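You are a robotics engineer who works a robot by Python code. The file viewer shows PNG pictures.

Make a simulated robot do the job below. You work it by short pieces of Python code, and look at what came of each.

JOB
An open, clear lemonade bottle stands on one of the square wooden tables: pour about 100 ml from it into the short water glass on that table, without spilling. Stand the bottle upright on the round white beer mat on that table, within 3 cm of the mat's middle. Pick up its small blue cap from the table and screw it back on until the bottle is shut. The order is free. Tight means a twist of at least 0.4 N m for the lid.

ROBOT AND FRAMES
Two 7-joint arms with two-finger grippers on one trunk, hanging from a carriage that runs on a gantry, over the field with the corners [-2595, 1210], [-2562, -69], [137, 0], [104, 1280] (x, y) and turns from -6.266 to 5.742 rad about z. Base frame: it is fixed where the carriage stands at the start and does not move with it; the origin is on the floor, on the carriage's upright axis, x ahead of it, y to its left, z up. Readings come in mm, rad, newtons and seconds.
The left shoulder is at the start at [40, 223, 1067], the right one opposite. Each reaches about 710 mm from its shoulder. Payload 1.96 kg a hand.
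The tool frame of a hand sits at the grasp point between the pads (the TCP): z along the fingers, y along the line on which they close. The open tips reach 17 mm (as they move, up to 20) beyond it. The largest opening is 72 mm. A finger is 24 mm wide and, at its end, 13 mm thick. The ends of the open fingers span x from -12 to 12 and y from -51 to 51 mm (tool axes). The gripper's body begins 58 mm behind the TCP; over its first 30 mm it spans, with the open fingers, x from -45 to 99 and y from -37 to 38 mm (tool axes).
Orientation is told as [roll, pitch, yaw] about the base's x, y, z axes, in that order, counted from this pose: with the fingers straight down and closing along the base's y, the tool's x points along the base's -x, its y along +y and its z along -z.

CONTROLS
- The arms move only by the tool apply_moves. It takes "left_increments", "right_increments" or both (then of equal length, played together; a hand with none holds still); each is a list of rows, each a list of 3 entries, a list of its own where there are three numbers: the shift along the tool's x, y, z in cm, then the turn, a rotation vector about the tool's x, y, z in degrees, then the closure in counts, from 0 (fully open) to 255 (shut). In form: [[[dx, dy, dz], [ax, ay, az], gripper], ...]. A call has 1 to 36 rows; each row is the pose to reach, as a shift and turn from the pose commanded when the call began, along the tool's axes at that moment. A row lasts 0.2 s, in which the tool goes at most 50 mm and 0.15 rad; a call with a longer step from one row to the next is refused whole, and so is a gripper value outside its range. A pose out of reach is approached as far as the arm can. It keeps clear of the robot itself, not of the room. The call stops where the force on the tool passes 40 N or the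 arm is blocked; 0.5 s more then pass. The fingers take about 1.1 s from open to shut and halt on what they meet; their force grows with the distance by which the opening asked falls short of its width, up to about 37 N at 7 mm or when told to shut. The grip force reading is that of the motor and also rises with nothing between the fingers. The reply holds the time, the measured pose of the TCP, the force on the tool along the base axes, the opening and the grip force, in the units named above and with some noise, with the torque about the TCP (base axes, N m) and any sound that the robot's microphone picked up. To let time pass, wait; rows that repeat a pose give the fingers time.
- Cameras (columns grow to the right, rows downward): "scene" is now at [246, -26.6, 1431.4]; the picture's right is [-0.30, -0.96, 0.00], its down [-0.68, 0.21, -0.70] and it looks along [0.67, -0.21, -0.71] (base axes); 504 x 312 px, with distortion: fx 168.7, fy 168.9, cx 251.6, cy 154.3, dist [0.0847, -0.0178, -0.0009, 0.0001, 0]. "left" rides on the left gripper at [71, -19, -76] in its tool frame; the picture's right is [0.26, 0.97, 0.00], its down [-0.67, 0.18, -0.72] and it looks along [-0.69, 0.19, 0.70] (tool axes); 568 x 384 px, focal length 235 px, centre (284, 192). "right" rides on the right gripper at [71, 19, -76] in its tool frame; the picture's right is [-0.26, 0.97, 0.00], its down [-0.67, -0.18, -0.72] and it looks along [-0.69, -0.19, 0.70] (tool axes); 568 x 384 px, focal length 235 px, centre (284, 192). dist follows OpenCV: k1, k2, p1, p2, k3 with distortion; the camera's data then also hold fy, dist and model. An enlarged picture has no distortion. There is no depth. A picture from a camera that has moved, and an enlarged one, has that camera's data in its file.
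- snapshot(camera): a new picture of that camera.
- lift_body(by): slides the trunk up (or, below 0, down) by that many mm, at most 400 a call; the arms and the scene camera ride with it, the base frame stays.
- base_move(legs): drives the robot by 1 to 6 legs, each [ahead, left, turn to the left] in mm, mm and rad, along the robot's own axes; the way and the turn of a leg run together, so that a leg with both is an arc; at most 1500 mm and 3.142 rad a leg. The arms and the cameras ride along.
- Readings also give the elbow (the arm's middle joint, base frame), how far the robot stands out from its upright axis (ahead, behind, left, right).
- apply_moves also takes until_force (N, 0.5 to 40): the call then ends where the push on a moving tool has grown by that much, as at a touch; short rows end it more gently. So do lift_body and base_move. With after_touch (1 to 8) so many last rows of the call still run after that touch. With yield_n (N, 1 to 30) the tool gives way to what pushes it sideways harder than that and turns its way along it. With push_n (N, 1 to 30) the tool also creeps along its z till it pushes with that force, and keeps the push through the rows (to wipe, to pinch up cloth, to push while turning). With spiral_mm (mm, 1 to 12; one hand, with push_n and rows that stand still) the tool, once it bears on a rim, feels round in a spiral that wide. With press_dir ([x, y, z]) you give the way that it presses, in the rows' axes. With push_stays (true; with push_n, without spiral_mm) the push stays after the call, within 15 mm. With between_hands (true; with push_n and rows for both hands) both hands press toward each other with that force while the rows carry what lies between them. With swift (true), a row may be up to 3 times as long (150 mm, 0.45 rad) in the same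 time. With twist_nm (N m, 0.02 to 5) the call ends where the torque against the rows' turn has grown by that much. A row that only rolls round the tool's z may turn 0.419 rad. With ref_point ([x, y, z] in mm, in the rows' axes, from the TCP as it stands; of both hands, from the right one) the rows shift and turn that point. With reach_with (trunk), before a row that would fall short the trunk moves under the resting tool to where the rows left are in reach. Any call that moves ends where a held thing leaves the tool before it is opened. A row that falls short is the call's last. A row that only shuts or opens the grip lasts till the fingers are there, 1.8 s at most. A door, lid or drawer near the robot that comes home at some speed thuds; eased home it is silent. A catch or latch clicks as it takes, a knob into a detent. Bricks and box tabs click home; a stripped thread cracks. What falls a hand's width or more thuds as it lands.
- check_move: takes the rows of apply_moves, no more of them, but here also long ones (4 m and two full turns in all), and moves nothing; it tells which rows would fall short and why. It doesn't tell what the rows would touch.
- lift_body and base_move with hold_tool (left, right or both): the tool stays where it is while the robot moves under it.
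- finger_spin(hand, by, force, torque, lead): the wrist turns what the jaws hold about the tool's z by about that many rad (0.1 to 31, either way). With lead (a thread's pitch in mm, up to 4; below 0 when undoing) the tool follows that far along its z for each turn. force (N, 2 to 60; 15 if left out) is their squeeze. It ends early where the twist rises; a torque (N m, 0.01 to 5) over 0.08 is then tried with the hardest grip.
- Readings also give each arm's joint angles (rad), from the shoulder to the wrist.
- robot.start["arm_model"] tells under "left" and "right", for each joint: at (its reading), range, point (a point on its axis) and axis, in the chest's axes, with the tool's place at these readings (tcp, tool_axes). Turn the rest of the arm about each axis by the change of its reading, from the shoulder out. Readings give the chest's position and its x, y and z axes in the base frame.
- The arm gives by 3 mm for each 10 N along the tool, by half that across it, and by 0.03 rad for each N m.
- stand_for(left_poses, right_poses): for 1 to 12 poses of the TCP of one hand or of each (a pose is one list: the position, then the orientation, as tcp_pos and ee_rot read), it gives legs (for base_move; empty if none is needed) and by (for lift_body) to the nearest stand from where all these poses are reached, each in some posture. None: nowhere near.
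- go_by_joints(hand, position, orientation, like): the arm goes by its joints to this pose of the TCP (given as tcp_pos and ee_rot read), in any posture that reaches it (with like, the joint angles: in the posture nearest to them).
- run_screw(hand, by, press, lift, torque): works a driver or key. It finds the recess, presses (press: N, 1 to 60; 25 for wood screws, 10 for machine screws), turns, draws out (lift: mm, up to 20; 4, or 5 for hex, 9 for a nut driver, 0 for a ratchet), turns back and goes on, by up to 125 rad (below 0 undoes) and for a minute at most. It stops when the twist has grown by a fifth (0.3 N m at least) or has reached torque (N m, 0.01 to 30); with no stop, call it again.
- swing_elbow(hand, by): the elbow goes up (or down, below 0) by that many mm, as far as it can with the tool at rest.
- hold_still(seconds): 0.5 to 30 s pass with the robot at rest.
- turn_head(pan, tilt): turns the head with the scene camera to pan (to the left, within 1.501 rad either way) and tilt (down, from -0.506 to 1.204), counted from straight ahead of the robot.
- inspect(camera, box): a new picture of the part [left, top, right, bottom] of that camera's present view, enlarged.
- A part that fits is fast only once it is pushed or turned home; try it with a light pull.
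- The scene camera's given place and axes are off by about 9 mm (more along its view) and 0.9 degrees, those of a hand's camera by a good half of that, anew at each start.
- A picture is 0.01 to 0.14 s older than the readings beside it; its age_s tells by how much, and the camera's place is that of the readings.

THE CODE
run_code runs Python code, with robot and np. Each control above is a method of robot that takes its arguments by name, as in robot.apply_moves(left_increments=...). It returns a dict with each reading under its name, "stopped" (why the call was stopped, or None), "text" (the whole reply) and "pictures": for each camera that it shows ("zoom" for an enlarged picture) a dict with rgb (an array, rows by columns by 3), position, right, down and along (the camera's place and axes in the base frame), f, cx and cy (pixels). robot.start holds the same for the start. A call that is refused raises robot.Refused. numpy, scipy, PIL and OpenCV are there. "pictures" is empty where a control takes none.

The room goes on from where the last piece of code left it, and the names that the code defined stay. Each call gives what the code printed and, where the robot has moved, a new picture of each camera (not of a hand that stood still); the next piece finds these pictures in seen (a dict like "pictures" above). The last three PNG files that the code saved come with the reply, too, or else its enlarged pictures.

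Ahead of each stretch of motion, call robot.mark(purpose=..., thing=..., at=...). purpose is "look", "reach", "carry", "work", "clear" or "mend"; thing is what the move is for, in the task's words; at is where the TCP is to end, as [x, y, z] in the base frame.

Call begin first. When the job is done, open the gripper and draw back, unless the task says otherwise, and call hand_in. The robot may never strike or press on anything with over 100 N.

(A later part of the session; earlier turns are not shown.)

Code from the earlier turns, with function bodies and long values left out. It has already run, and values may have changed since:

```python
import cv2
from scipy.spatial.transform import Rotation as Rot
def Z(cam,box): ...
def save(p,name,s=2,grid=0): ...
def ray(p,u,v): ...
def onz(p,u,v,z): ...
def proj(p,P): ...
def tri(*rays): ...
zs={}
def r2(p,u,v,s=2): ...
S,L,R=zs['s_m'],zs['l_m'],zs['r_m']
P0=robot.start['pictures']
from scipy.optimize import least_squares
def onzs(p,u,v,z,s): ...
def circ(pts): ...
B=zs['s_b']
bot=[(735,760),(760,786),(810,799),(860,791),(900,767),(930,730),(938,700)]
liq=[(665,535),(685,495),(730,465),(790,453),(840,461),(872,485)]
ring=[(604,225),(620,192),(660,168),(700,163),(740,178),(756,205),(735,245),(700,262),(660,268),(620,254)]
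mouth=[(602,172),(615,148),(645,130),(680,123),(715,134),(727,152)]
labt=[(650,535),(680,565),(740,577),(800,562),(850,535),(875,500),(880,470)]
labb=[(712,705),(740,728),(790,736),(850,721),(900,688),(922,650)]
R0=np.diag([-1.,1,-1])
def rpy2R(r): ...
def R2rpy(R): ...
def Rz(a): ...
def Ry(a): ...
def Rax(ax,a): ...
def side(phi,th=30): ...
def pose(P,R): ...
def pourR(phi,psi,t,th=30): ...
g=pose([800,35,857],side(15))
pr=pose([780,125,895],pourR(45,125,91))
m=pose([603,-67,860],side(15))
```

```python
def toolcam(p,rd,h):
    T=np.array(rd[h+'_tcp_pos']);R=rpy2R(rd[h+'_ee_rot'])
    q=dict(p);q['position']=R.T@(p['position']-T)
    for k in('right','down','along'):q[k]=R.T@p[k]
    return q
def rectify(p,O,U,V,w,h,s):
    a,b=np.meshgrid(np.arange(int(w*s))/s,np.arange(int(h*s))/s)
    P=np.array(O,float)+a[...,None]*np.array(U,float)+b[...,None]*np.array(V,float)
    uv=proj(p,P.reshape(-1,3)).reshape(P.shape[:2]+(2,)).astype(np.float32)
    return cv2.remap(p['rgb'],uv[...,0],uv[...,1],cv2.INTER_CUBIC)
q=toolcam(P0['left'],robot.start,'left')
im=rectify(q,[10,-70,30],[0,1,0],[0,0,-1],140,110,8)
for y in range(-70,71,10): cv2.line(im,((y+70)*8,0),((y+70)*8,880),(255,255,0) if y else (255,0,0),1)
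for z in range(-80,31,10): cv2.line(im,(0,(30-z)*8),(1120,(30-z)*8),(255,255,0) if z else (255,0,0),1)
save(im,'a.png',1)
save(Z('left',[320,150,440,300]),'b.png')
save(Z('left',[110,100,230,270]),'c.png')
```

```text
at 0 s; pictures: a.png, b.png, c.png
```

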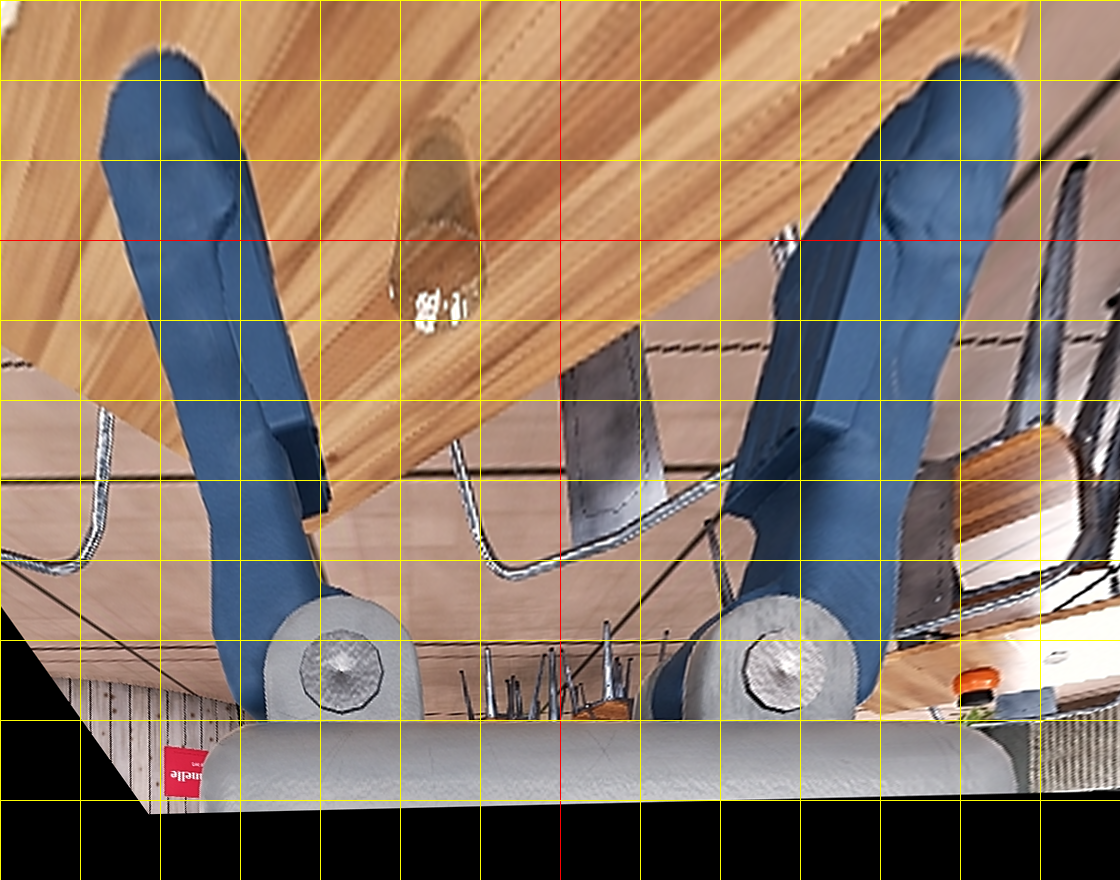

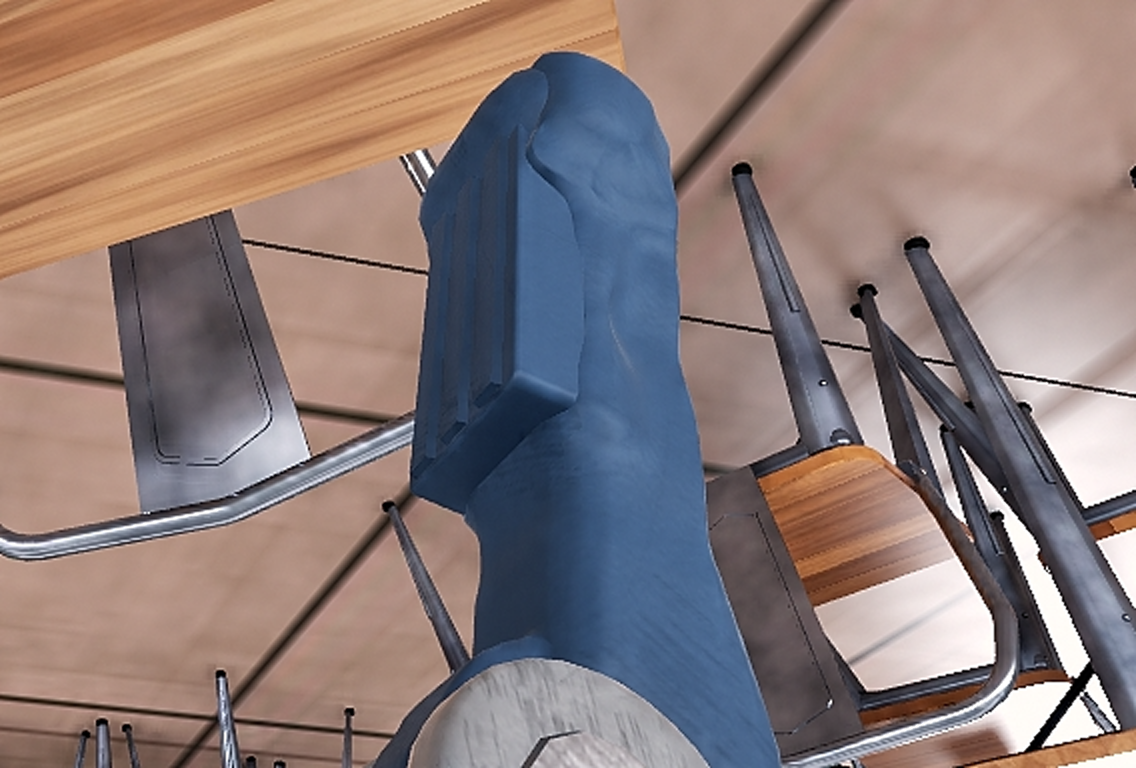

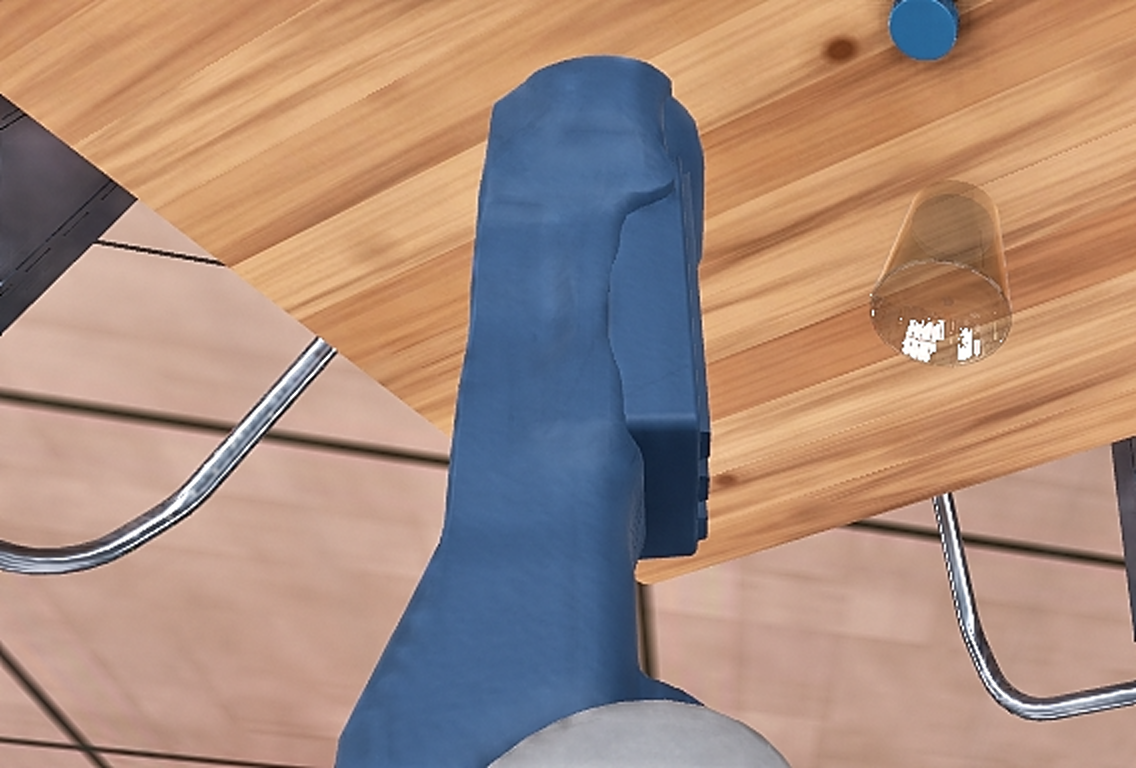

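```python
robot.mark(purpose='look',thing='square wooden table',at=[424,-138,1196])
rd=robot.turn_head(pan=0.0,tilt=1.2)
print(rd['text'])
P1=robot.snapshot(camera='scene')['pictures']['scene']
print({k:v for k,v in P1.items() if k!='rgb'})
save(P1,'a.png',3)
```

```text
time_s: 1.3
left_tcp_pos: [424.6, 210.3, 1195.0]
left_ee_rot: [0.0, 0.0, -0.001]
left_ft_force: [-0.3, 0.4, -0.7]
left_wrist_torque: [-0.02, -0.02, 0.0]
left_gripper_width: 71.9
left_grip_force: 0.1
left_joint angles: [2.779, -0.012, 0.03, 1.058, 0.01, -1.721, 0.021]
left_elbow: [161.1, 217.5, 1301.5]
right_tcp_pos: [424.2, -137.9, 1196.6]
right_ee_rot: [0.002, -0.001, -0.001]
right_ft_force: [-0.6, -0.8, 0.3]
right_wrist_torque: [-0.01, 0.02, 0.01]
right_gripper_width: 72.0
right_grip_force: 0.0
right_joint angles: [2.723, -0.175, 0.169, 0.939, 0.435, -1.778, -0.201]
right_elbow: [169.1, -172.7, 1289.2]
trunk travel left (down, up): [-390.0, 450.0]
robot x, y, heading: [2.7, -0.7, -0.001]
stands out: [470.0, 94.0, 274.0, 282.0]
chest position: [-0.7, 0.7, 1066.5]
chest axes: [[1.0, 0.0, 0.0], [0.0, 1.0, 0.0], [0.0, 0.0, 1.0]]
head pan, tilt: [0.002, 1.201]
{'position': array([ 220.5,    0.1, 1400.1]), 'right': array([ 0.001, -1.   ,  0.   ]), 'down': array([-0.932, -0.001, -0.362]), 'along': array([ 0.362,  0.001, -0.932]), 'f': 168.7, 'cx': 251.6, 'cy': 154.3, 'fy': 168.9, 'dist': array([ 0.085, -0.018, -0.001,  0.   ,  0.   ]), 'model': 'radial', 'age_s': 0.046}
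at 1 s; pictures: scene, a.png
```

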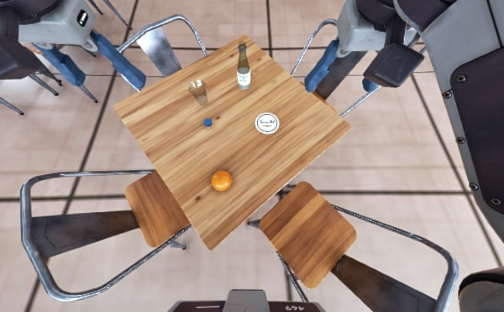

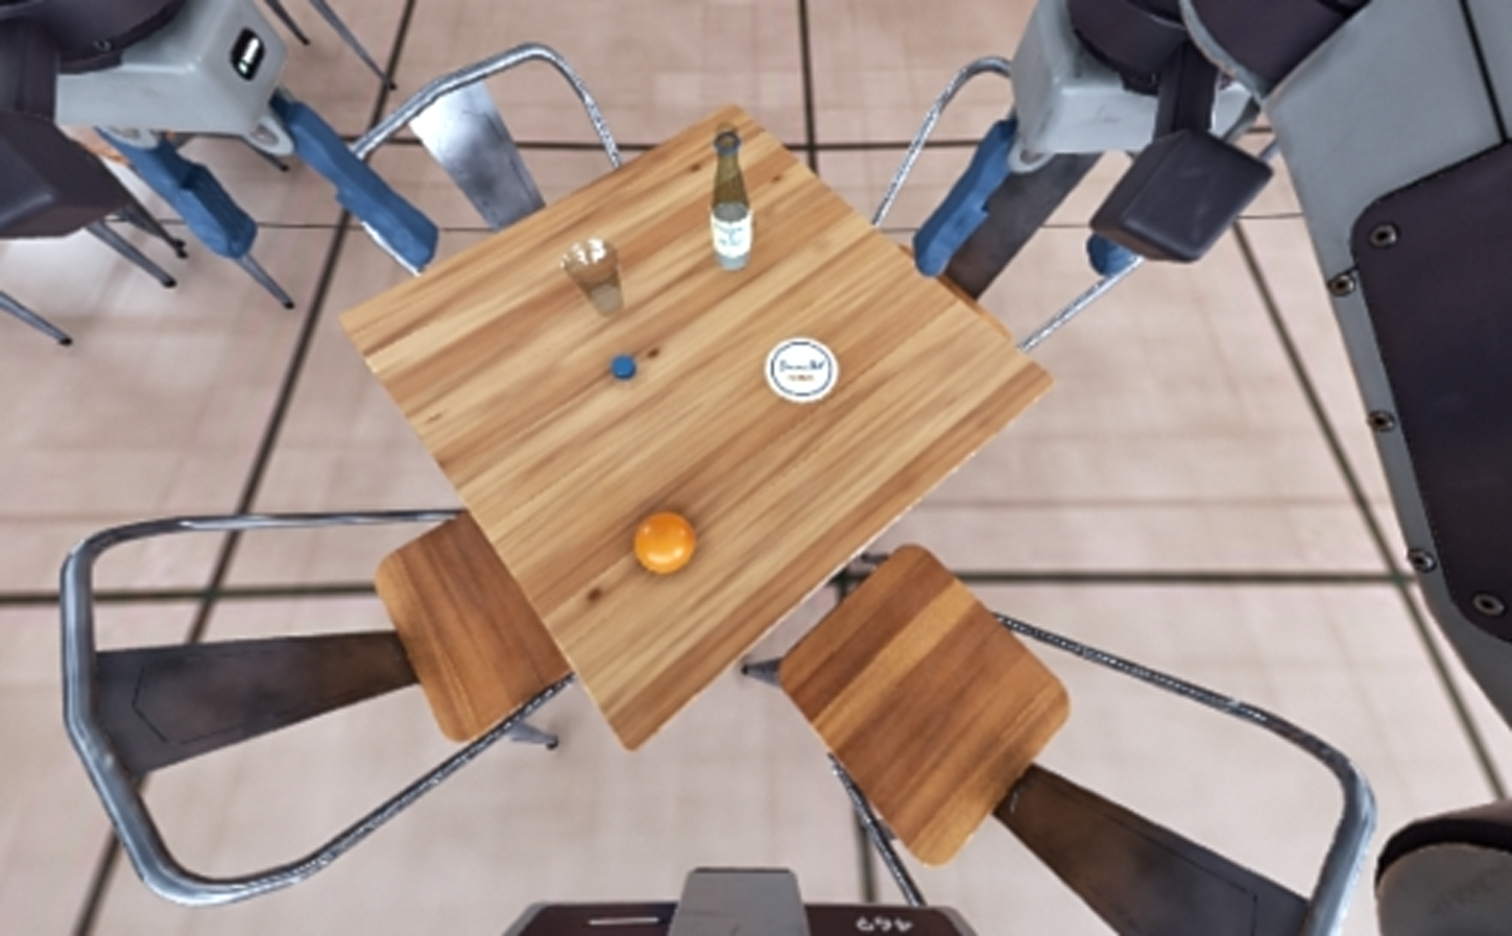

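```python
ZT=780.
im=rectify(P1,[1150,620,ZT],[0,-1,0],[-1,0,0],1050,1030,1)
save(im,'a.png',1)
LM={}
for n,uv in dict(kA=(653,353),kB=(595,595),kC=(694,168),kD=(778,179),mat=(801,370),c1=(733,104),c2=(339,318),c3=(1054,380),kE=(434,418)).items():
    LM[n]=onzs(P1,*uv,ZT,3); print(n,LM[n])
def zoomat(cam,P,half,full=None,minpx=0):
    full=full or robot.snapshot(camera=cam)['pictures'][cam]
    H,W=full['rgb'].shape[:2]
    P=np.array(P,float); half=np.broadcast_to(half,3)
    C=np.array([[a,b,c] for a in(-1,1) for b in(-1,1) for c in (-1,1)])*half+P
    if ((C-full['position'])@full['along']).min()<10: return None
    c=proj(full,P)
    if not(3<c[0]<W-3 and 3<c[1]<H-3): return None
    uv=proj(full,C);lo=np.maximum(np.minimum(uv.min(0),c-8),0);hi=np.minimum(np.maximum(uv.max(0),c+8),[W,H])
    return Z(cam,[lo[0],lo[1],hi[0],hi[1]])
SC=3
def patch(p,P,half): return rectify(p,[P[0]+half,P[1]+half,P[2]],[0,-1,0],[-1,0,0],2*half,2*half,SC)
TM={}
for n,P in LM.items():
    p=zoomat('scene',P,[50,50,0],P1); TM[n]=patch(p,P,45 if n=='mat' else 22)
save(np.hstack([cv2.resize(t,(150,150)) for t in TM.values()]),'b.png',1)
OBS=[]
def prep(a):
    g=cv2.cvtColor(a,cv2.COLOR_RGB2GRAY).astype(np.float32)
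    return cv2.GaussianBlur(g,(0,0),2)-cv2.GaussianBlur(g,(0,0),25)
def match(p,n,cam,tag,thr=0.8):
    P=LM[n];h=TM[n].shape[0]/SC/2;H=h+25
    r=cv2.matchTemplate(prep(patch(p,P,H)),prep(TM[n]),cv2.TM_CCOEFF_NORMED)
    _,mx,_,(i,j)=cv2.minMaxLoc(r)
    Q=P+np.array([25-j/SC,25-i/SC,0])
    print(tag,cam,n,round(mx,2),(Q-P)[:2])
    if mx>thr: addobs(p,n,cam,tag,Q)
def addobs(p,n,cam,tag,Q):
    M=np.array([p['right'],p['down'],p['along']]).T
    d=M.T@(Q-p['position']); OBS.append((cam,n,tag,np.array(p['position']),M,d/np.linalg.norm(d)))
def collect(cam,tag,names=None):
    full=robot.snapshot(camera=cam)['pictures'][cam]
    for n in names or TM:
        if n[0]=='c': continue
        p=zoomat(cam,LM[n],[50,50,0],full)
        if p is not None: match(p,n,cam,tag)
for c in('scene','left','right'): collect(c,'t1')
match(zs['s_m'],'mat','scene','t0');match(zs['s_gc'],'kA','scene','t0');match(zs['s_b'],'kC','scene','t0');match(zs['s_b'],'kD','scene','t0')
zs['s_b1']=zoomat('scene',[805,40,875],[30,30,95],P1); save(zs['s_b1'],'c.png',3)
```

```text
kA [630.425 147.134 780.   ]
kB [295.194 190.049 780.   ]
kC [981.451 102.634 780.   ]
kD [958.66  -35.026 780.   ]
mat [603.378 -63.125 780.   ]
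c1 [1126.746   40.765  780.   ]
c2 [679.03  584.468 780.   ]
c3 [ 584.317 -406.009  780.   ]
kE [525.51  425.594 780.   ]
t1 scene kA 0.97 [-0.333  0.333]
t1 scene kB 0.99 [0. 0.]
t1 scene kC 0.99 [0. 0.]
t1 scene kD 0.99 [0. 0.]
t1 scene mat 0.96 [0. 0.]
t1 scene kE 0.99 [0. 0.]
t1 left kA 0.98 [-6.667 -4.   ]
t1 left kC 0.7 [-16.667   4.   ]
t1 left kD 0.35 [ 3.    20.667]
t1 left mat 0.97 [-5.    -3.333]
t1 left kE 0.99 [-7. -8.]
t1 right kA 0.95 [ 7.667 -4.667]
t1 right kC 0.25 [-11.667 -25.   ]
t1 right kD 0.88 [11.667  0.333]
t1 right mat 0.93 [12. -5.]
t0 scene mat 0.99 [2.333 4.667]
t0 scene kA 0.96 [2. 5.]
t0 scene kC 0.99 [3.333 6.333]
t0 scene kD 0.99 [3.667 5.667]
at 1 s; pictures: a.png, b.png, c.png
```

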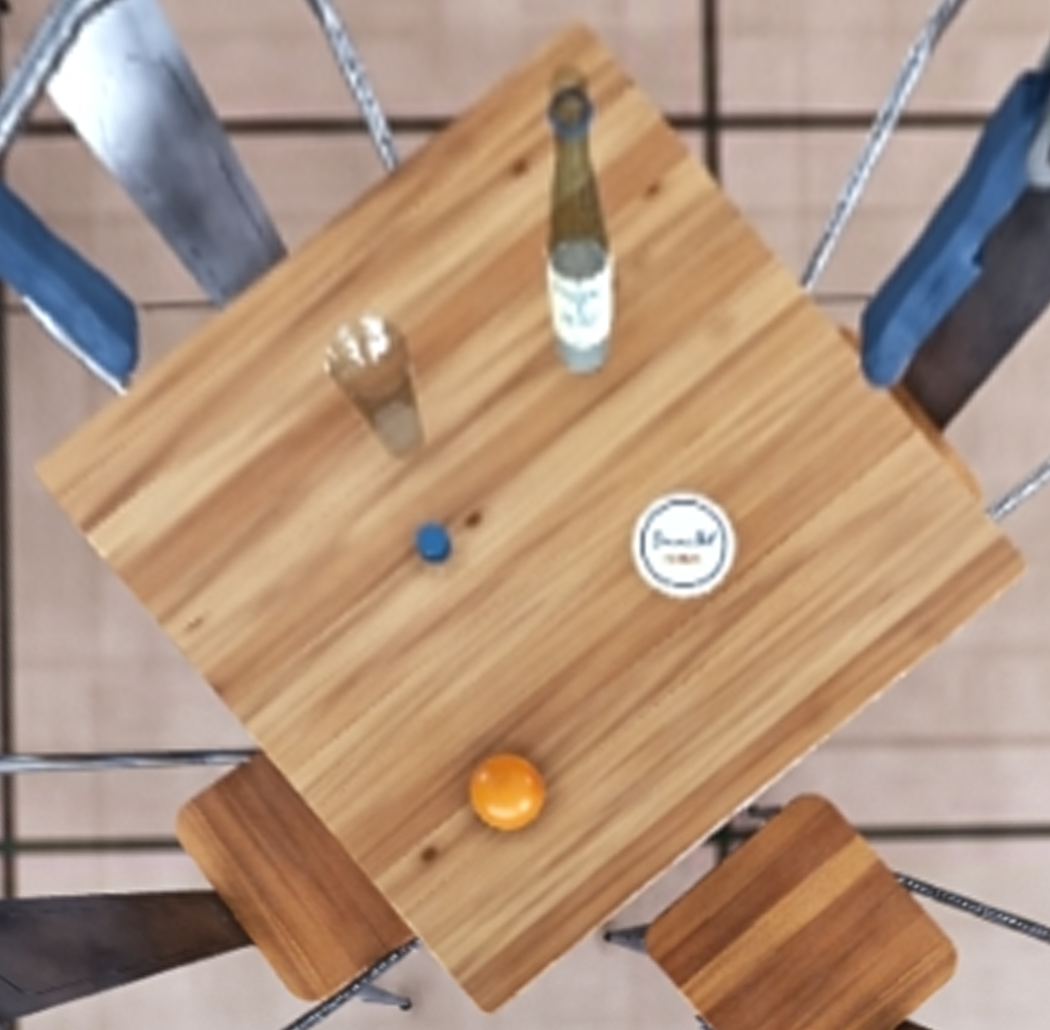

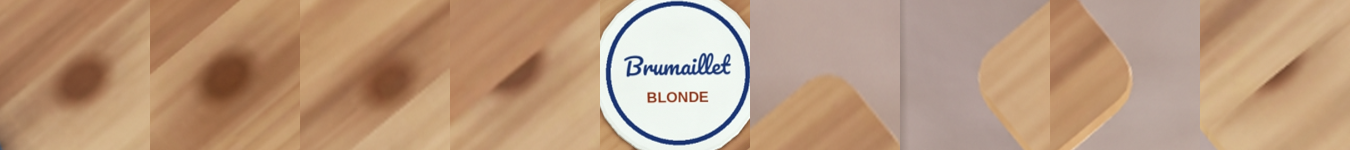

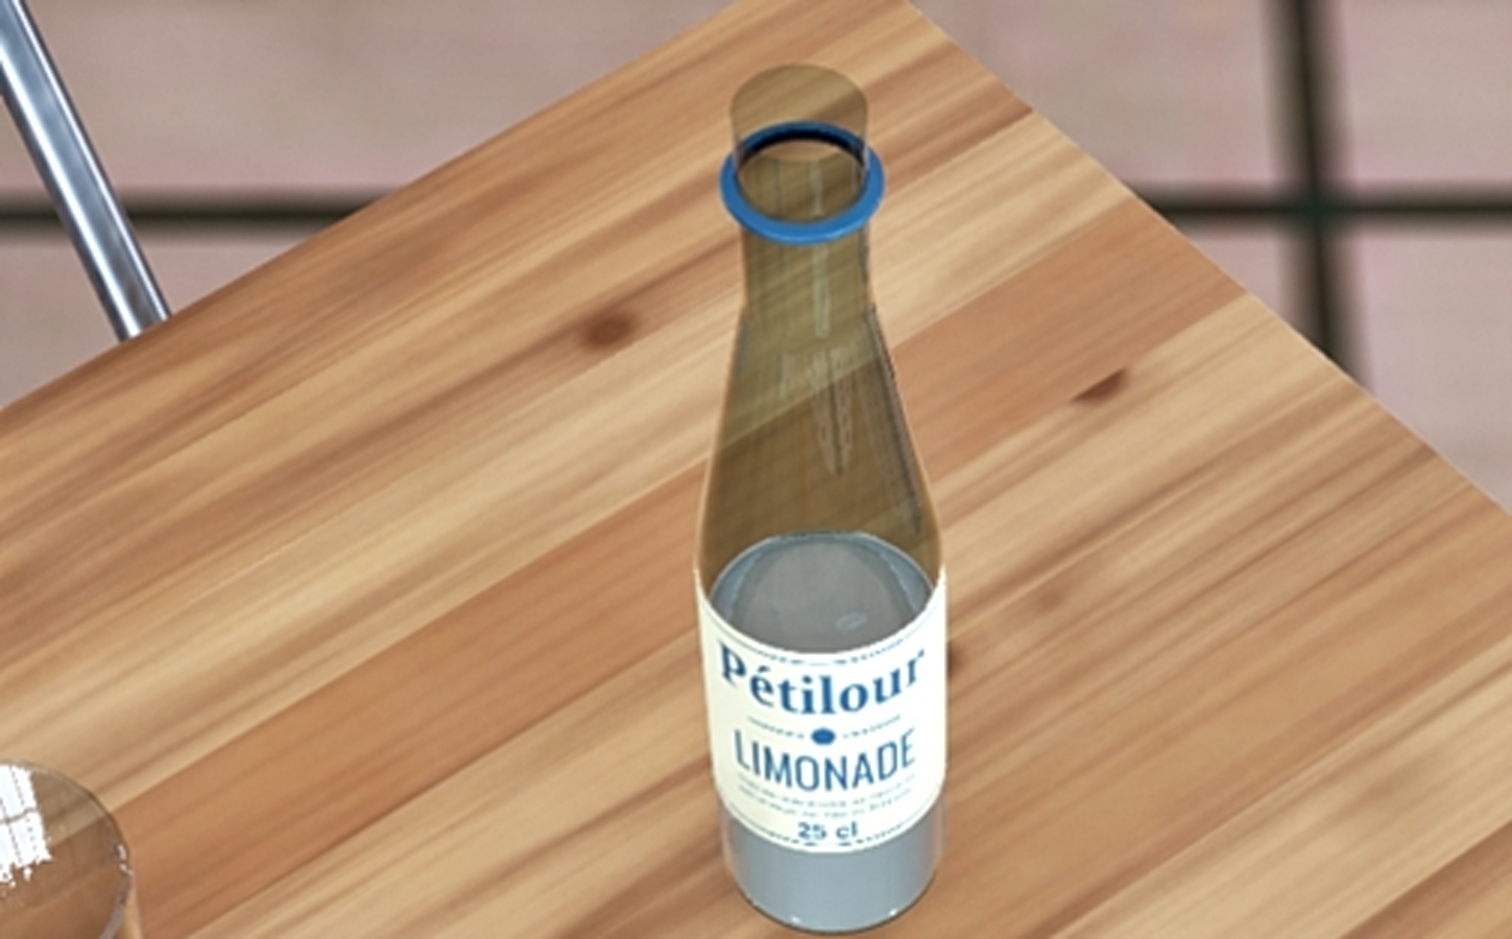

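```python
AM=robot.start['arm_model']
def fk(h,q,pts=False):
    m=AM[h];R=np.eye(3);t=np.zeros(3);J=[]
    for i in range(7):
        p=np.array(m['point'][i]);a=np.array(m['axis'][i]);a/=np.linalg.norm(a)
        J.append(R@p+t)
        Ri=Rot.from_rotvec(a*(q[i]-m['at'][i])).as_matrix()
        t=R@(p-Ri@p)+t;R=R@Ri
    P=R@np.array(m['tcp'])+t;Rt=R@np.array(m['tool_axes']).T
    return (P,Rt,np.array(J)) if pts else (P,Rt)
def ik(h,P,R,base,q0=None):
    m=AM[h];q0=np.array(m['at'] if q0 is None else q0,float)
    C=np.array(base[:3],float);Rb=Rz(np.degrees(base[3]))
    Pc=Rb.T@(np.array(P)-C);Rc=Rb.T@R
    lo,hi=np.array(m['range']).T
    q0=np.clip(q0,lo+.021,hi-.021)
    def f(q):
        p,r=fk(h,q);return np.r_[(p-Pc),200*Rot.from_matrix(r@Rc.T).as_rotvec(),2*(q-q0)]
    s=least_squares(f,q0,bounds=(lo+.02,hi-.02))
    J=fk(h,s.x,True)[2]@Rb.T+C
    return s.x,round(float(np.linalg.norm(s.fun[:6])),1),J
TH=28
b1=[134,70,1066,0.4];b2=[134,70,1066,-0.4]
q=None
def show(n,h,P,R,b,q):
    q,e,J=ik(h,P,R,b,q);print(n,q.round(2),e,'elb',J[3].round(),'w',J[5].round());return q
q=show('pre','right',[700,10,900],side(15,TH),b1,q)
q=show('g','right',[803,37,858],side(15,TH),b1,q)
G=np.array([713,214,862.])
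def pourpose(psi,t,roll,lip,L=112,rl=13,th=TH):
    # bottle tilts by t toward azimuth psi; roll about the bottle's own axis
    ax=np.array([-np.sin(np.radians(psi)),np.cos(np.radians(psi)),0]);d=np.array([np.cos(np.radians(psi)),np.sin(np.radians(psi)),0])
    Rt=Rax(ax,t)
    return np.array(lip)-Rt@(np.array([0,0,L])+rl*d), Rt@side(psi-90+roll,th)
for psi,roll in[(125,0),(115,10),(125,10),(105,10)]:
    qq=q;print(psi,roll)
    for t,dz in[(0,130),(45,80),(75,30),(92,20)]:
        P,R=pourpose(psi,t,roll,G+[0,0,dz]); qq=show((t,P.round()),'right',P,R,b1,qq)
q=show('mat','right',[603,-66,860],side(15,TH),b2,q)
q=show('mat','right',[603,-66,860],side(25,TH),b2,q)
ql=show('cap','left',[602,180,800],Rz(-30)@R0,b2,None)
ql=show('top','left',[603,-66,985],Rz(-30)@R0,b2,ql)
ql=show('top','left',[603,-66,1030],Rz(-30)@R0,b2,ql)
```

```text
pre [ 2.38  0.16  0.    2.07  0.11  0.78 -0.01] 0.1 elb [ 456.  -81. 1233.] w [552. -30. 981.]
g [ 2.03  0.15  0.01  1.47  0.05  0.52 -0.04] 0.0 elb [ 497.  -60. 1156.] w [655.  -3. 939.]
125 0
(0, array([720., 203., 880.])) [ 2.1  -0.1   0.19  1.52  0.04  0.5  -0.1 ] 0.0 elb [ 463.    2. 1174.] w [595. 116. 961.]
(45, array([764., 142., 872.])) [ 1.99 -0.31 -0.01  1.44  0.43  0.58 -0.32] 0.0 elb [ 447.   46. 1141.] w [606. 101. 929.]
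(75, array([777., 123., 876.])) [ 1.81 -0.38 -0.09  1.3   0.75  0.66 -0.52] 0.0 elb [ 444.   62. 1096.] w [607.  99. 897.]
(92, array([777., 123., 899.])) [ 1.77 -0.38 -0.07  1.26  0.92  0.73 -0.71] 0.0 elb [ 444.   63. 1088.] w [605. 101. 896.]
115 10
(0, array([718., 202., 880.])) [ 2.11 -0.1   0.19  1.54  0.04  0.51 -0.1 ] 0.0 elb [ 463.    1. 1175.] w [593. 115. 961.]
(45, array([750., 134., 872.])) [ 2.06 -0.34  0.    1.5   0.42  0.43 -0.32] 0.0 elb [ 436.   49. 1157.] w [598. 105. 948.]
(75, array([760., 113., 876.])) [ 1.92 -0.38  0.02  1.38  0.79  0.45 -0.61] 0.0 elb [ 437.   62. 1122.] w [594. 114. 922.]
(92, array([760., 113., 899.])) [ 1.88 -0.38  0.08  1.31  1.    0.49 -0.84] 0.0 elb [ 438.   64. 1113.] w [589. 124. 923.]
125 10
(0, array([720., 203., 880.])) [ 2.09 -0.06  0.08  1.5  -0.27  0.45 -0.3 ] 0.0 elb [ 472.  -10. 1170.] w [612.  95. 961.]
(45, array([764., 142., 872.])) [ 2.05 -0.29 -0.11  1.48  0.13  0.5  -0.51] 0.0 elb [ 447.   38. 1156.] w [618.  87. 948.]
(75, array([777., 123., 876.])) [ 1.92 -0.38 -0.13  1.4   0.52  0.56 -0.7 ] 0.0 elb [ 440.   59. 1124.] w [613.  95. 922.]
(92, array([777., 123., 899.])) [ 1.9  -0.38 -0.06  1.36  0.74  0.61 -0.89] 0.0 elb [ 440.   61. 1119.] w [607. 104. 923.]
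105 10
(0, array([716., 201., 880.])) [ 2.09 -0.15  0.31  1.52  0.36  0.51  0.11] 0.0 elb [ 456.   15. 1171.] w [578. 137. 961.]
(45, array([736., 129., 872.])) [ 2.05 -0.37  0.11  1.48  0.67  0.31 -0.17] 0.0 elb [ 430.   58. 1153.] w [581. 127. 948.]
(75, array([742., 106., 876.])) [ 1.88 -0.38  0.15  1.31  1.03  0.33 -0.58] 0.0 elb [ 437.   66. 1114.] w [578. 136. 922.]
(92, array([742., 106., 899.])) [ 1.83 -0.38  0.21  1.21  1.23  0.39 -0.85] 0.0 elb [ 438.   68. 1100.] w [575. 147. 923.]
mat [ 2.14 -0.31  0.35  1.7  -0.15  0.63 -0.31] 0.0 elb [ 322. -154. 1176.] w [ 455. -106.  941.]
mat [ 2.1  -0.28  0.23  1.64 -0.46  0.52 -0.53] 0.0 elb [ 325. -167. 1169.] w [ 465. -131.  941.]
cap [ 2.27  0.11 -0.14  1.85 -0.04 -0.42 -0.28] 0.1 elb [ 469.  206. 1212.] w [602. 180. 973.]
top [ 2.36 -0.25  0.29  1.1   0.11 -1.22  0.15] 0.1 elb [ 410.  117. 1225.] w [ 603.  -66. 1158.]
top [ 2.4  -0.24  0.29  1.01  0.11 -1.36  0.15] 0.0 elb [ 404.  121. 1233.] w [ 603.  -66. 1203.]
at 1 s; pictures: none, as the robot has not moved
```

```python
def brief(rd,hands=('left','right')):
    print('t',rd['time_s'],'stopped',rd['stopped'],'chest',rd.get('chest position'),rd.get('robot x, y, heading'))
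    for h in hands:
        if h+'_tcp_pos' in rd: print(h,rd[h+'_tcp_pos'],rd[h+'_ee_rot'],'F',rd[h+'_ft_force'],'T',rd[h+'_wrist_torque'],'w',rd[h+'_gripper_width'],rd[h+'_grip_force'],'q',rd[h+'_joint angles'],'elb',rd[h+'_elbow'])
    for l in rd['text'].split('\n'):
        if l.split(':')[0] not in robot.start: print('>>',l)
def leg(cur,tgt):
    th=tgt[2]-cur[2];d=np.array([tgt[0]-cur[0],tgt[1]-cur[1],0.])
    v=Rz(-np.degrees(cur[2]+th/2))@d/np.sinc(th/2/np.pi)
    return [float(v[0]),float(v[1]),float(th)]
robot.mark(purpose='reach',thing='lemonade bottle',at=[803,37,858])
rd=robot.base_move(legs=[leg([0,0,0],[126,190,0.3])])
brief(rd)
for c in('scene','left','right'): collect(c,'t2')
P2={c:robot.snapshot(camera=c)['pictures'][c] for c in('scene','left','right')}
zs['s_b2']=zoomat('scene',[803,37,875],[32,32,100]); save(zs['s_b2'],'a.png',3)
zs['r_b2']=zoomat('right',[803,37,875],[32,32,100]); save(zs['r_b2'],'b.png',2)
zs['s_g2']=zoomat('scene',[713,214,822],[40,40,45]); save(zs['s_g2'],'c.png',3)
```

```text
t 3.2 stopped None chest [125.2, 190.4, 1065.9] [127.0, 191.4, 0.297]
left [471.2, 515.6, 1196.3] [0.0, 0.0, 0.294] F [0.9, 0.0, 0.4] T [-0.01, 0.02, 0.03] w 71.9 0.1 q [2.779, -0.012, 0.03, 1.058, 0.01, -1.721, 0.021] elb [214.9, 443.2, 1297.9]
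right [572.0, 182.5, 1196.2] [0.001, 0.0, 0.295] F [-0.5, 0.5, -0.5] T [-0.01, -0.03, 0.01] w 72.0 0.0 q [2.723, -0.175, 0.169, 0.939, 0.435, -1.778, -0.201] elb [334.4, 74.3, 1288.5]
t2 scene kA 0.97 [-3.  5.]
t2 scene kB 0.99 [-2.     5.333]
t2 scene kC 0.93 [-4.333  5.   ]
t2 scene kD 0.4 [  8.333 -20.   ]
t2 scene mat 0.98 [-3.     5.667]
t2 scene kE 0.98 [-2.667  3.667]
t2 left kC 0.99 [-7.333  4.333]
t2 left kE 0.55 [25.  3.]
t2 right kA 0.97 [13.667  1.   ]
t2 right kC 0.98 [14.667  7.   ]
t2 right kD 0.43 [ 22.333 -17.667]
t2 right mat 0.78 [17.667 -1.   ]
at 3 s; pictures: scene, right, left, a.png, b.png, c.png
```

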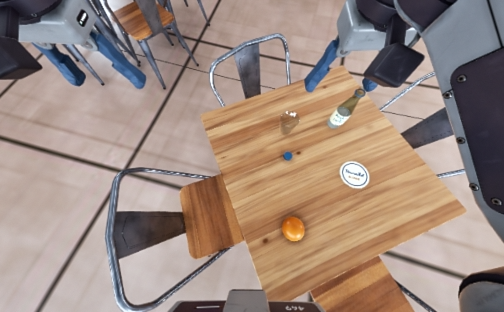

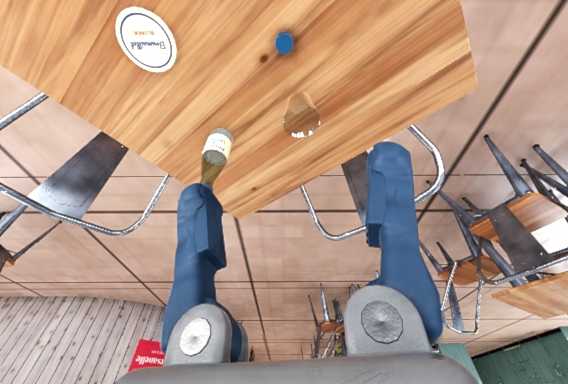

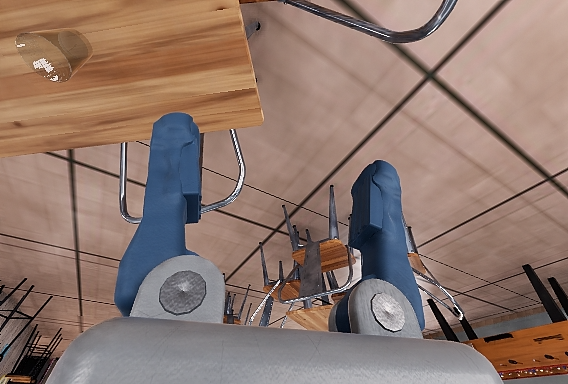

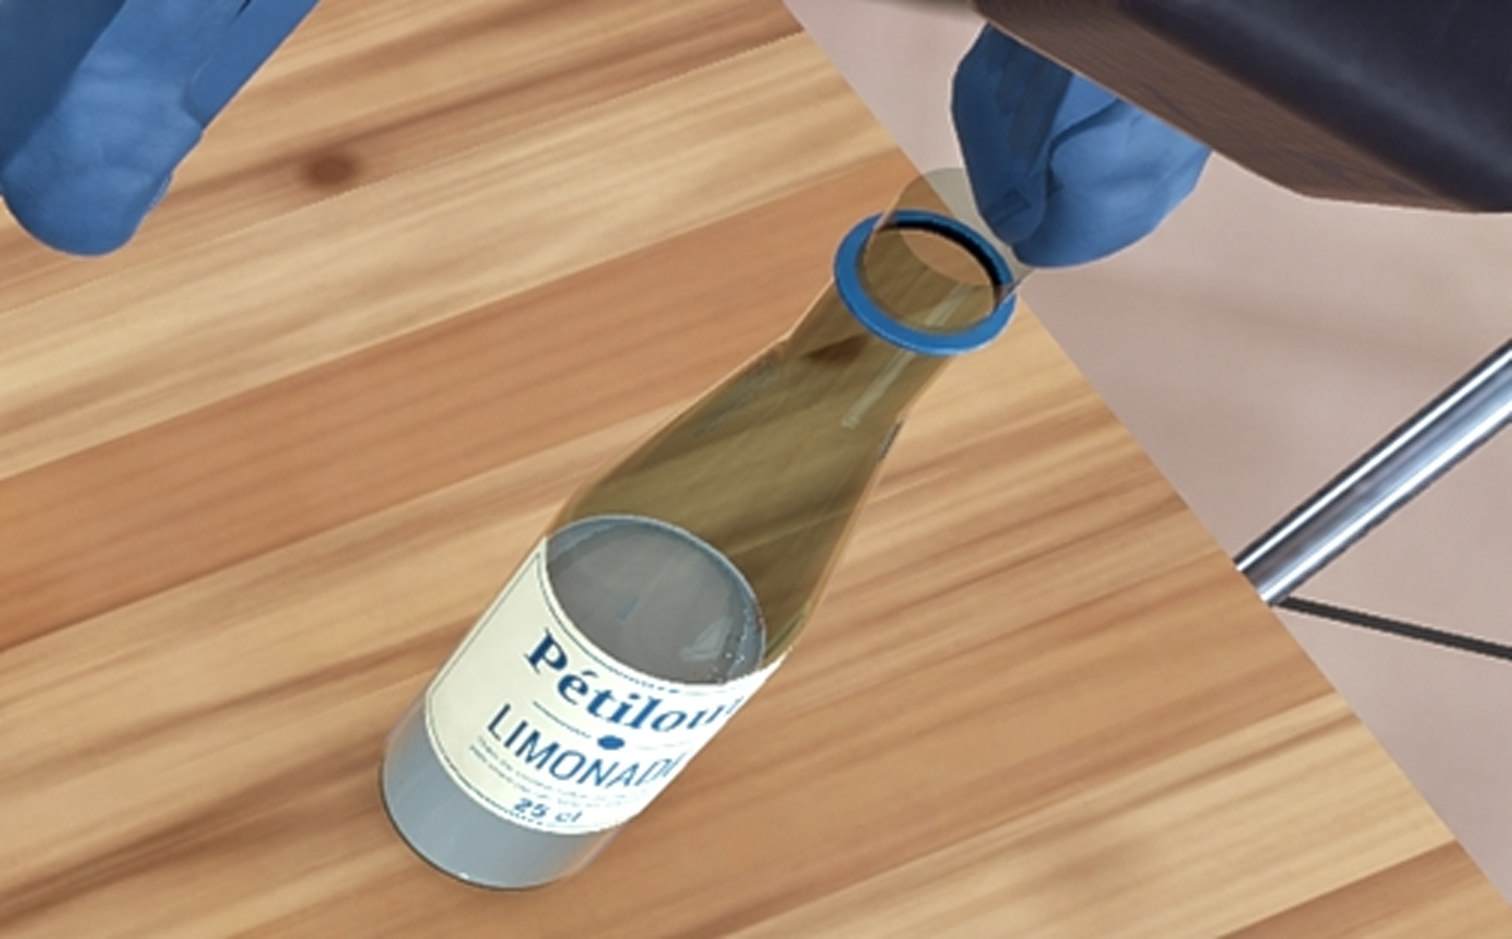

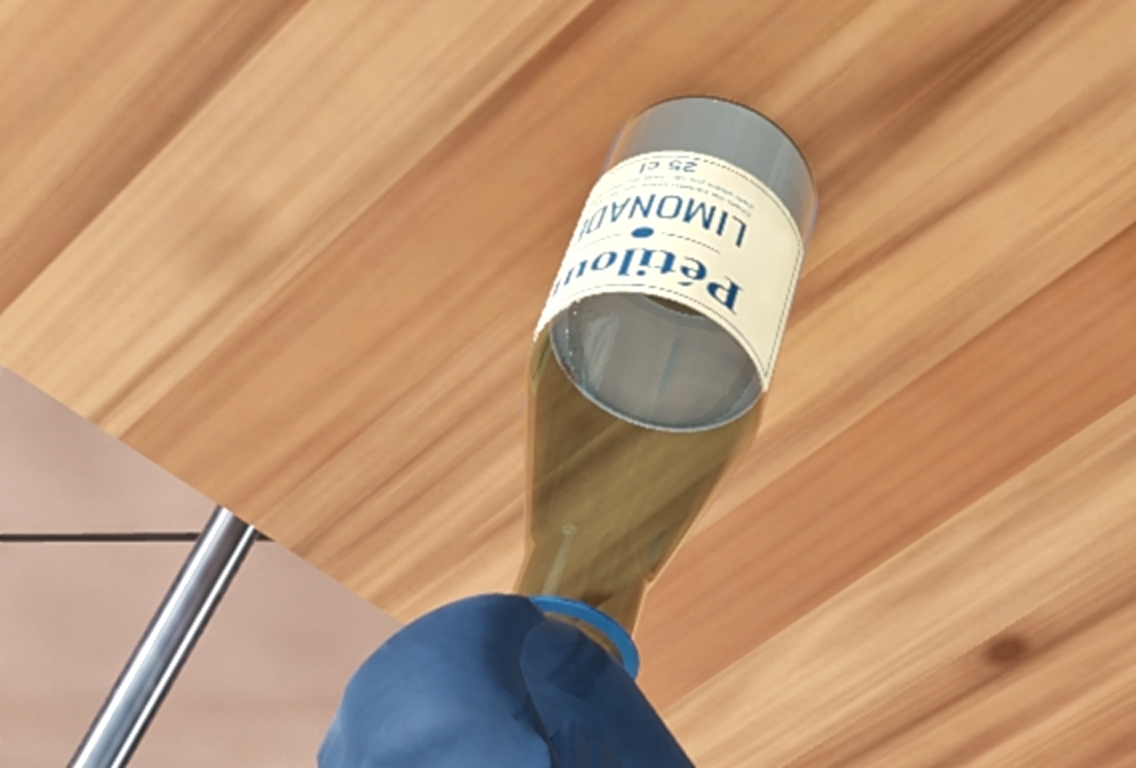

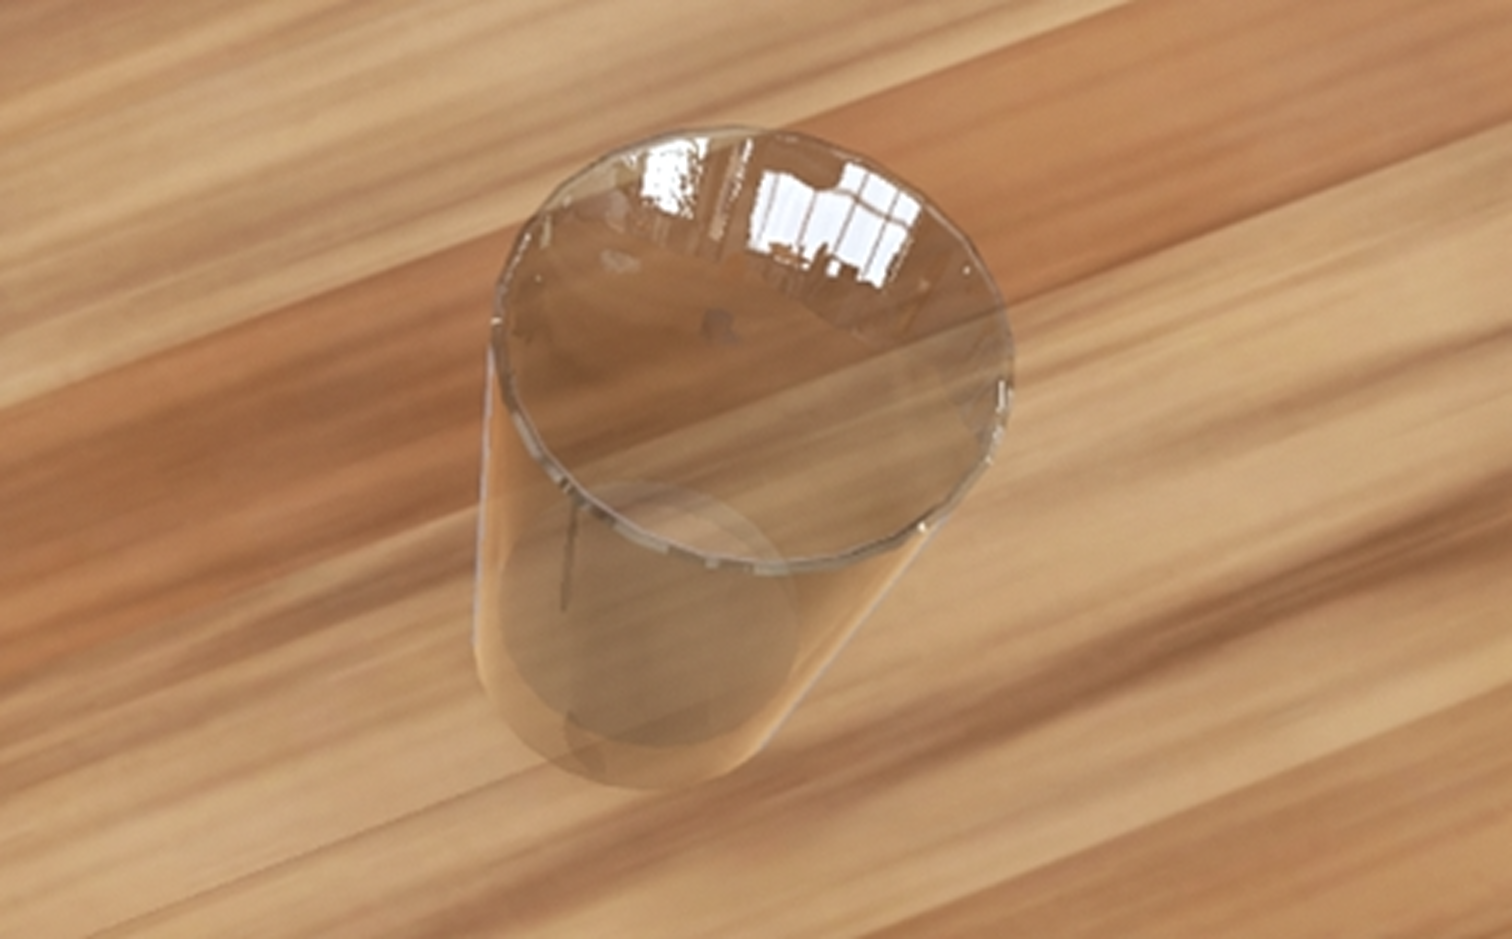

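```python
zs['lp1']=Z('left',[150,262,215,325]);zs['lp2']=Z('left',[360,285,420,340])
zs['rp1']=Z('right',[168,310,225,362]);zs['rp2']=Z('right',[352,292,412,350])
save(np.vstack([np.hstack([zs['lp1']['rgb'],zs['lp2']['rgb']]),np.hstack([zs['rp1']['rgb'],zs['rp2']['rgb']])]),'a.png',1)
rd2=rd
zs['r_g2']=zoomat('right',[722,214,822],[40,40,45]); save(zs['r_g2'],'b.png',2)
zs['l_g2']=zoomat('left',[708,214,822],[40,40,45]); save(zs['l_g2'],'c.png',2)
print(toolcam(zs['lp1'],rd,'left')['position'],toolcam(zs['rp1'],rd,'right')['position'])
```

```text
[ 70.74  -20.375 -74.8  ] [ 70.64   19.033 -76.581]
at 3 s; pictures: a.png, b.png, c.png
```

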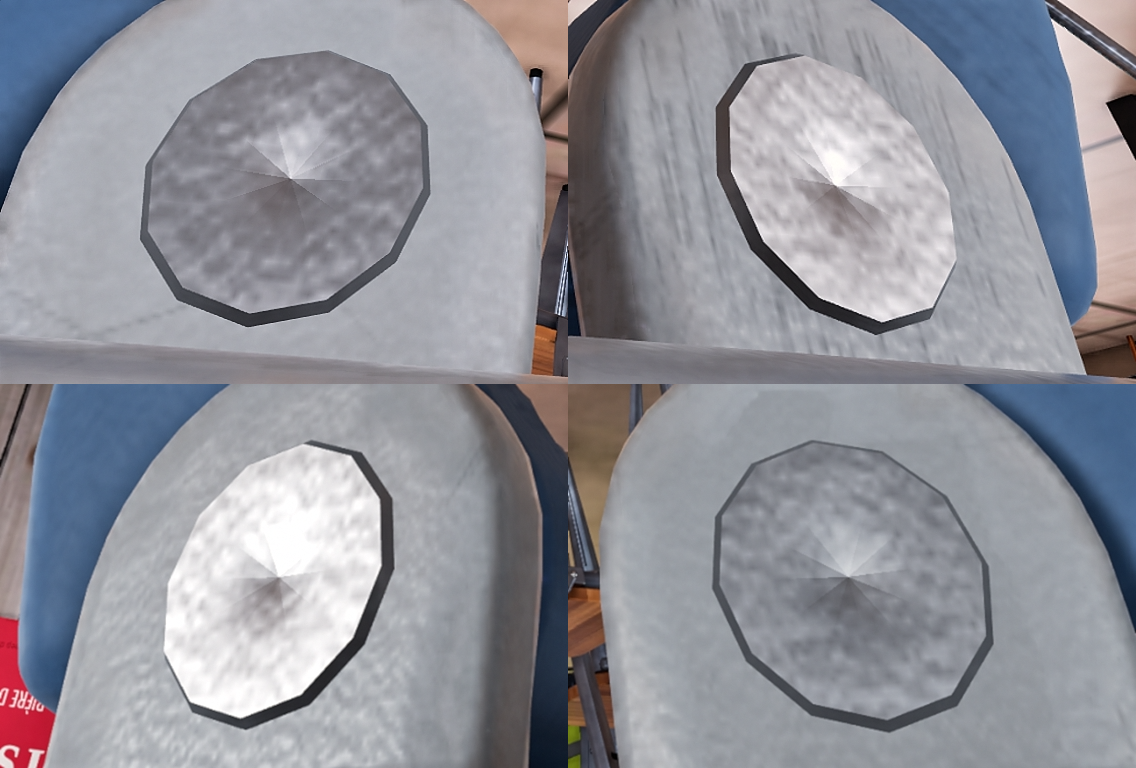

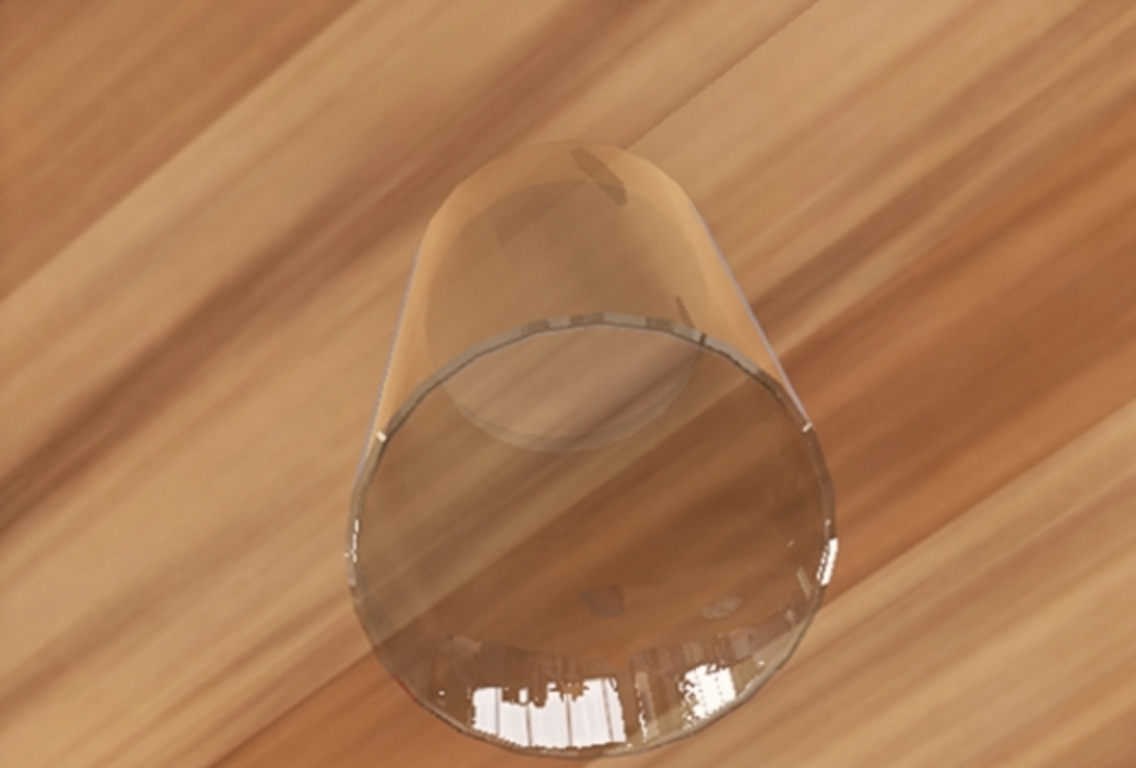

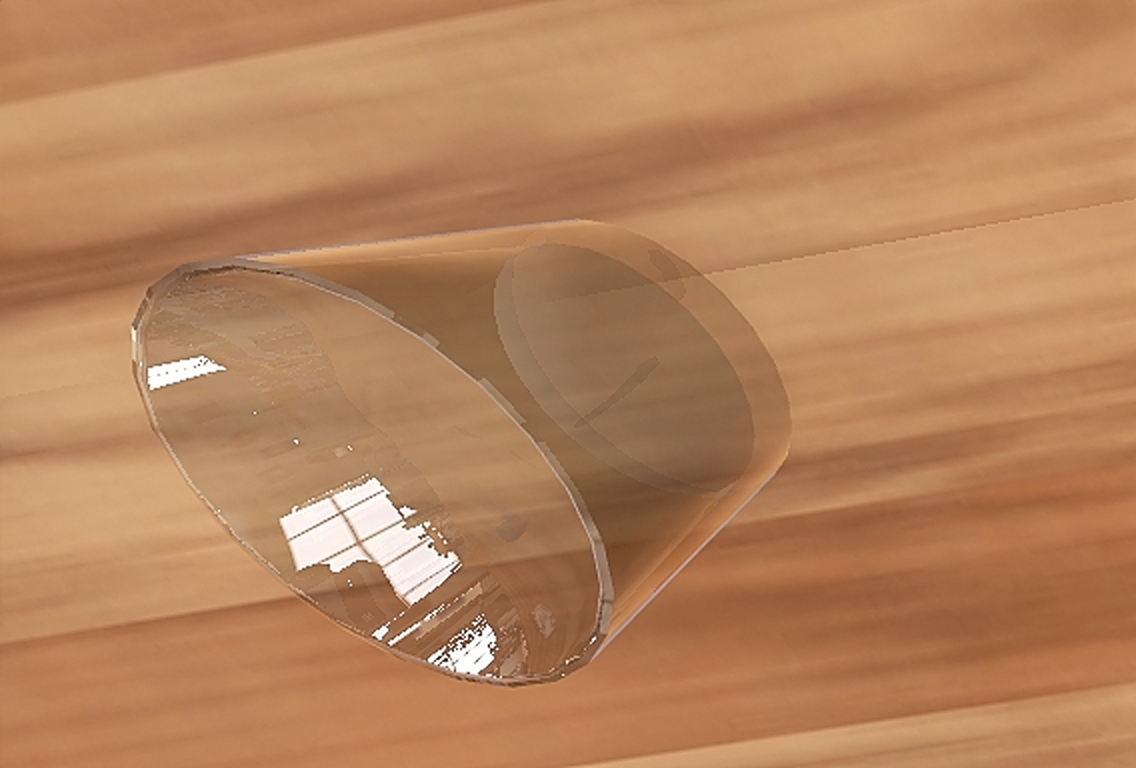

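```python
def camM(p): 
    M=np.array([p['right'],p['down'],p['along']]).T
    u,_,v=np.linalg.svd(M);return u@v
NOM={}
for h in('left','right'):
    Rt=np.array(AM[h]['tool_axes']).T;T=np.array(AM[h]['tcp'])+[0,0,1066.8]
    print(h,Rt.T@(P0[h]['position']-T))
    NOM[h]=(np.array([70.7,-19. if h=='left' else 19.,-76.2]),Rt.T@camM(P0[h]))
    print(NOM[h][1].T, (rpy2R(robot.start[h+'_ee_rot']).T@camM(P0[h])).T,(rpy2R(rd2[h+'_ee_rot']).T@camM(P2[h])).T, P2[h]['position'])
```

```text
left [ 70.898 -19.207 -75.6  ]
[[ 0.262  0.965  0.   ]
 [-0.675  0.183 -0.715]
 [-0.69   0.187  0.699]] [[ 0.263  0.965  0.   ]
 [-0.675  0.184 -0.715]
 [-0.69   0.188  0.699]] [[ 0.262  0.965 -0.001]
 [-0.674  0.183 -0.715]
 [-0.69   0.188  0.699]] [ 409.4  475.6 1271.1]
right [ 70.194  18.685 -76.709]
[[-0.262  0.965 -0.002]
 [-0.674 -0.185 -0.716]
 [-0.691 -0.186  0.699]] [[-0.261  0.965  0.   ]
 [-0.675 -0.182 -0.715]
 [-0.69  -0.187  0.699]] [[-0.262  0.965  0.001]
 [-0.674 -0.182 -0.716]
 [-0.691 -0.189  0.698]] [ 498.9  180.1 1272.8]
at 3 s; pictures: none, as the robot has not moved
```

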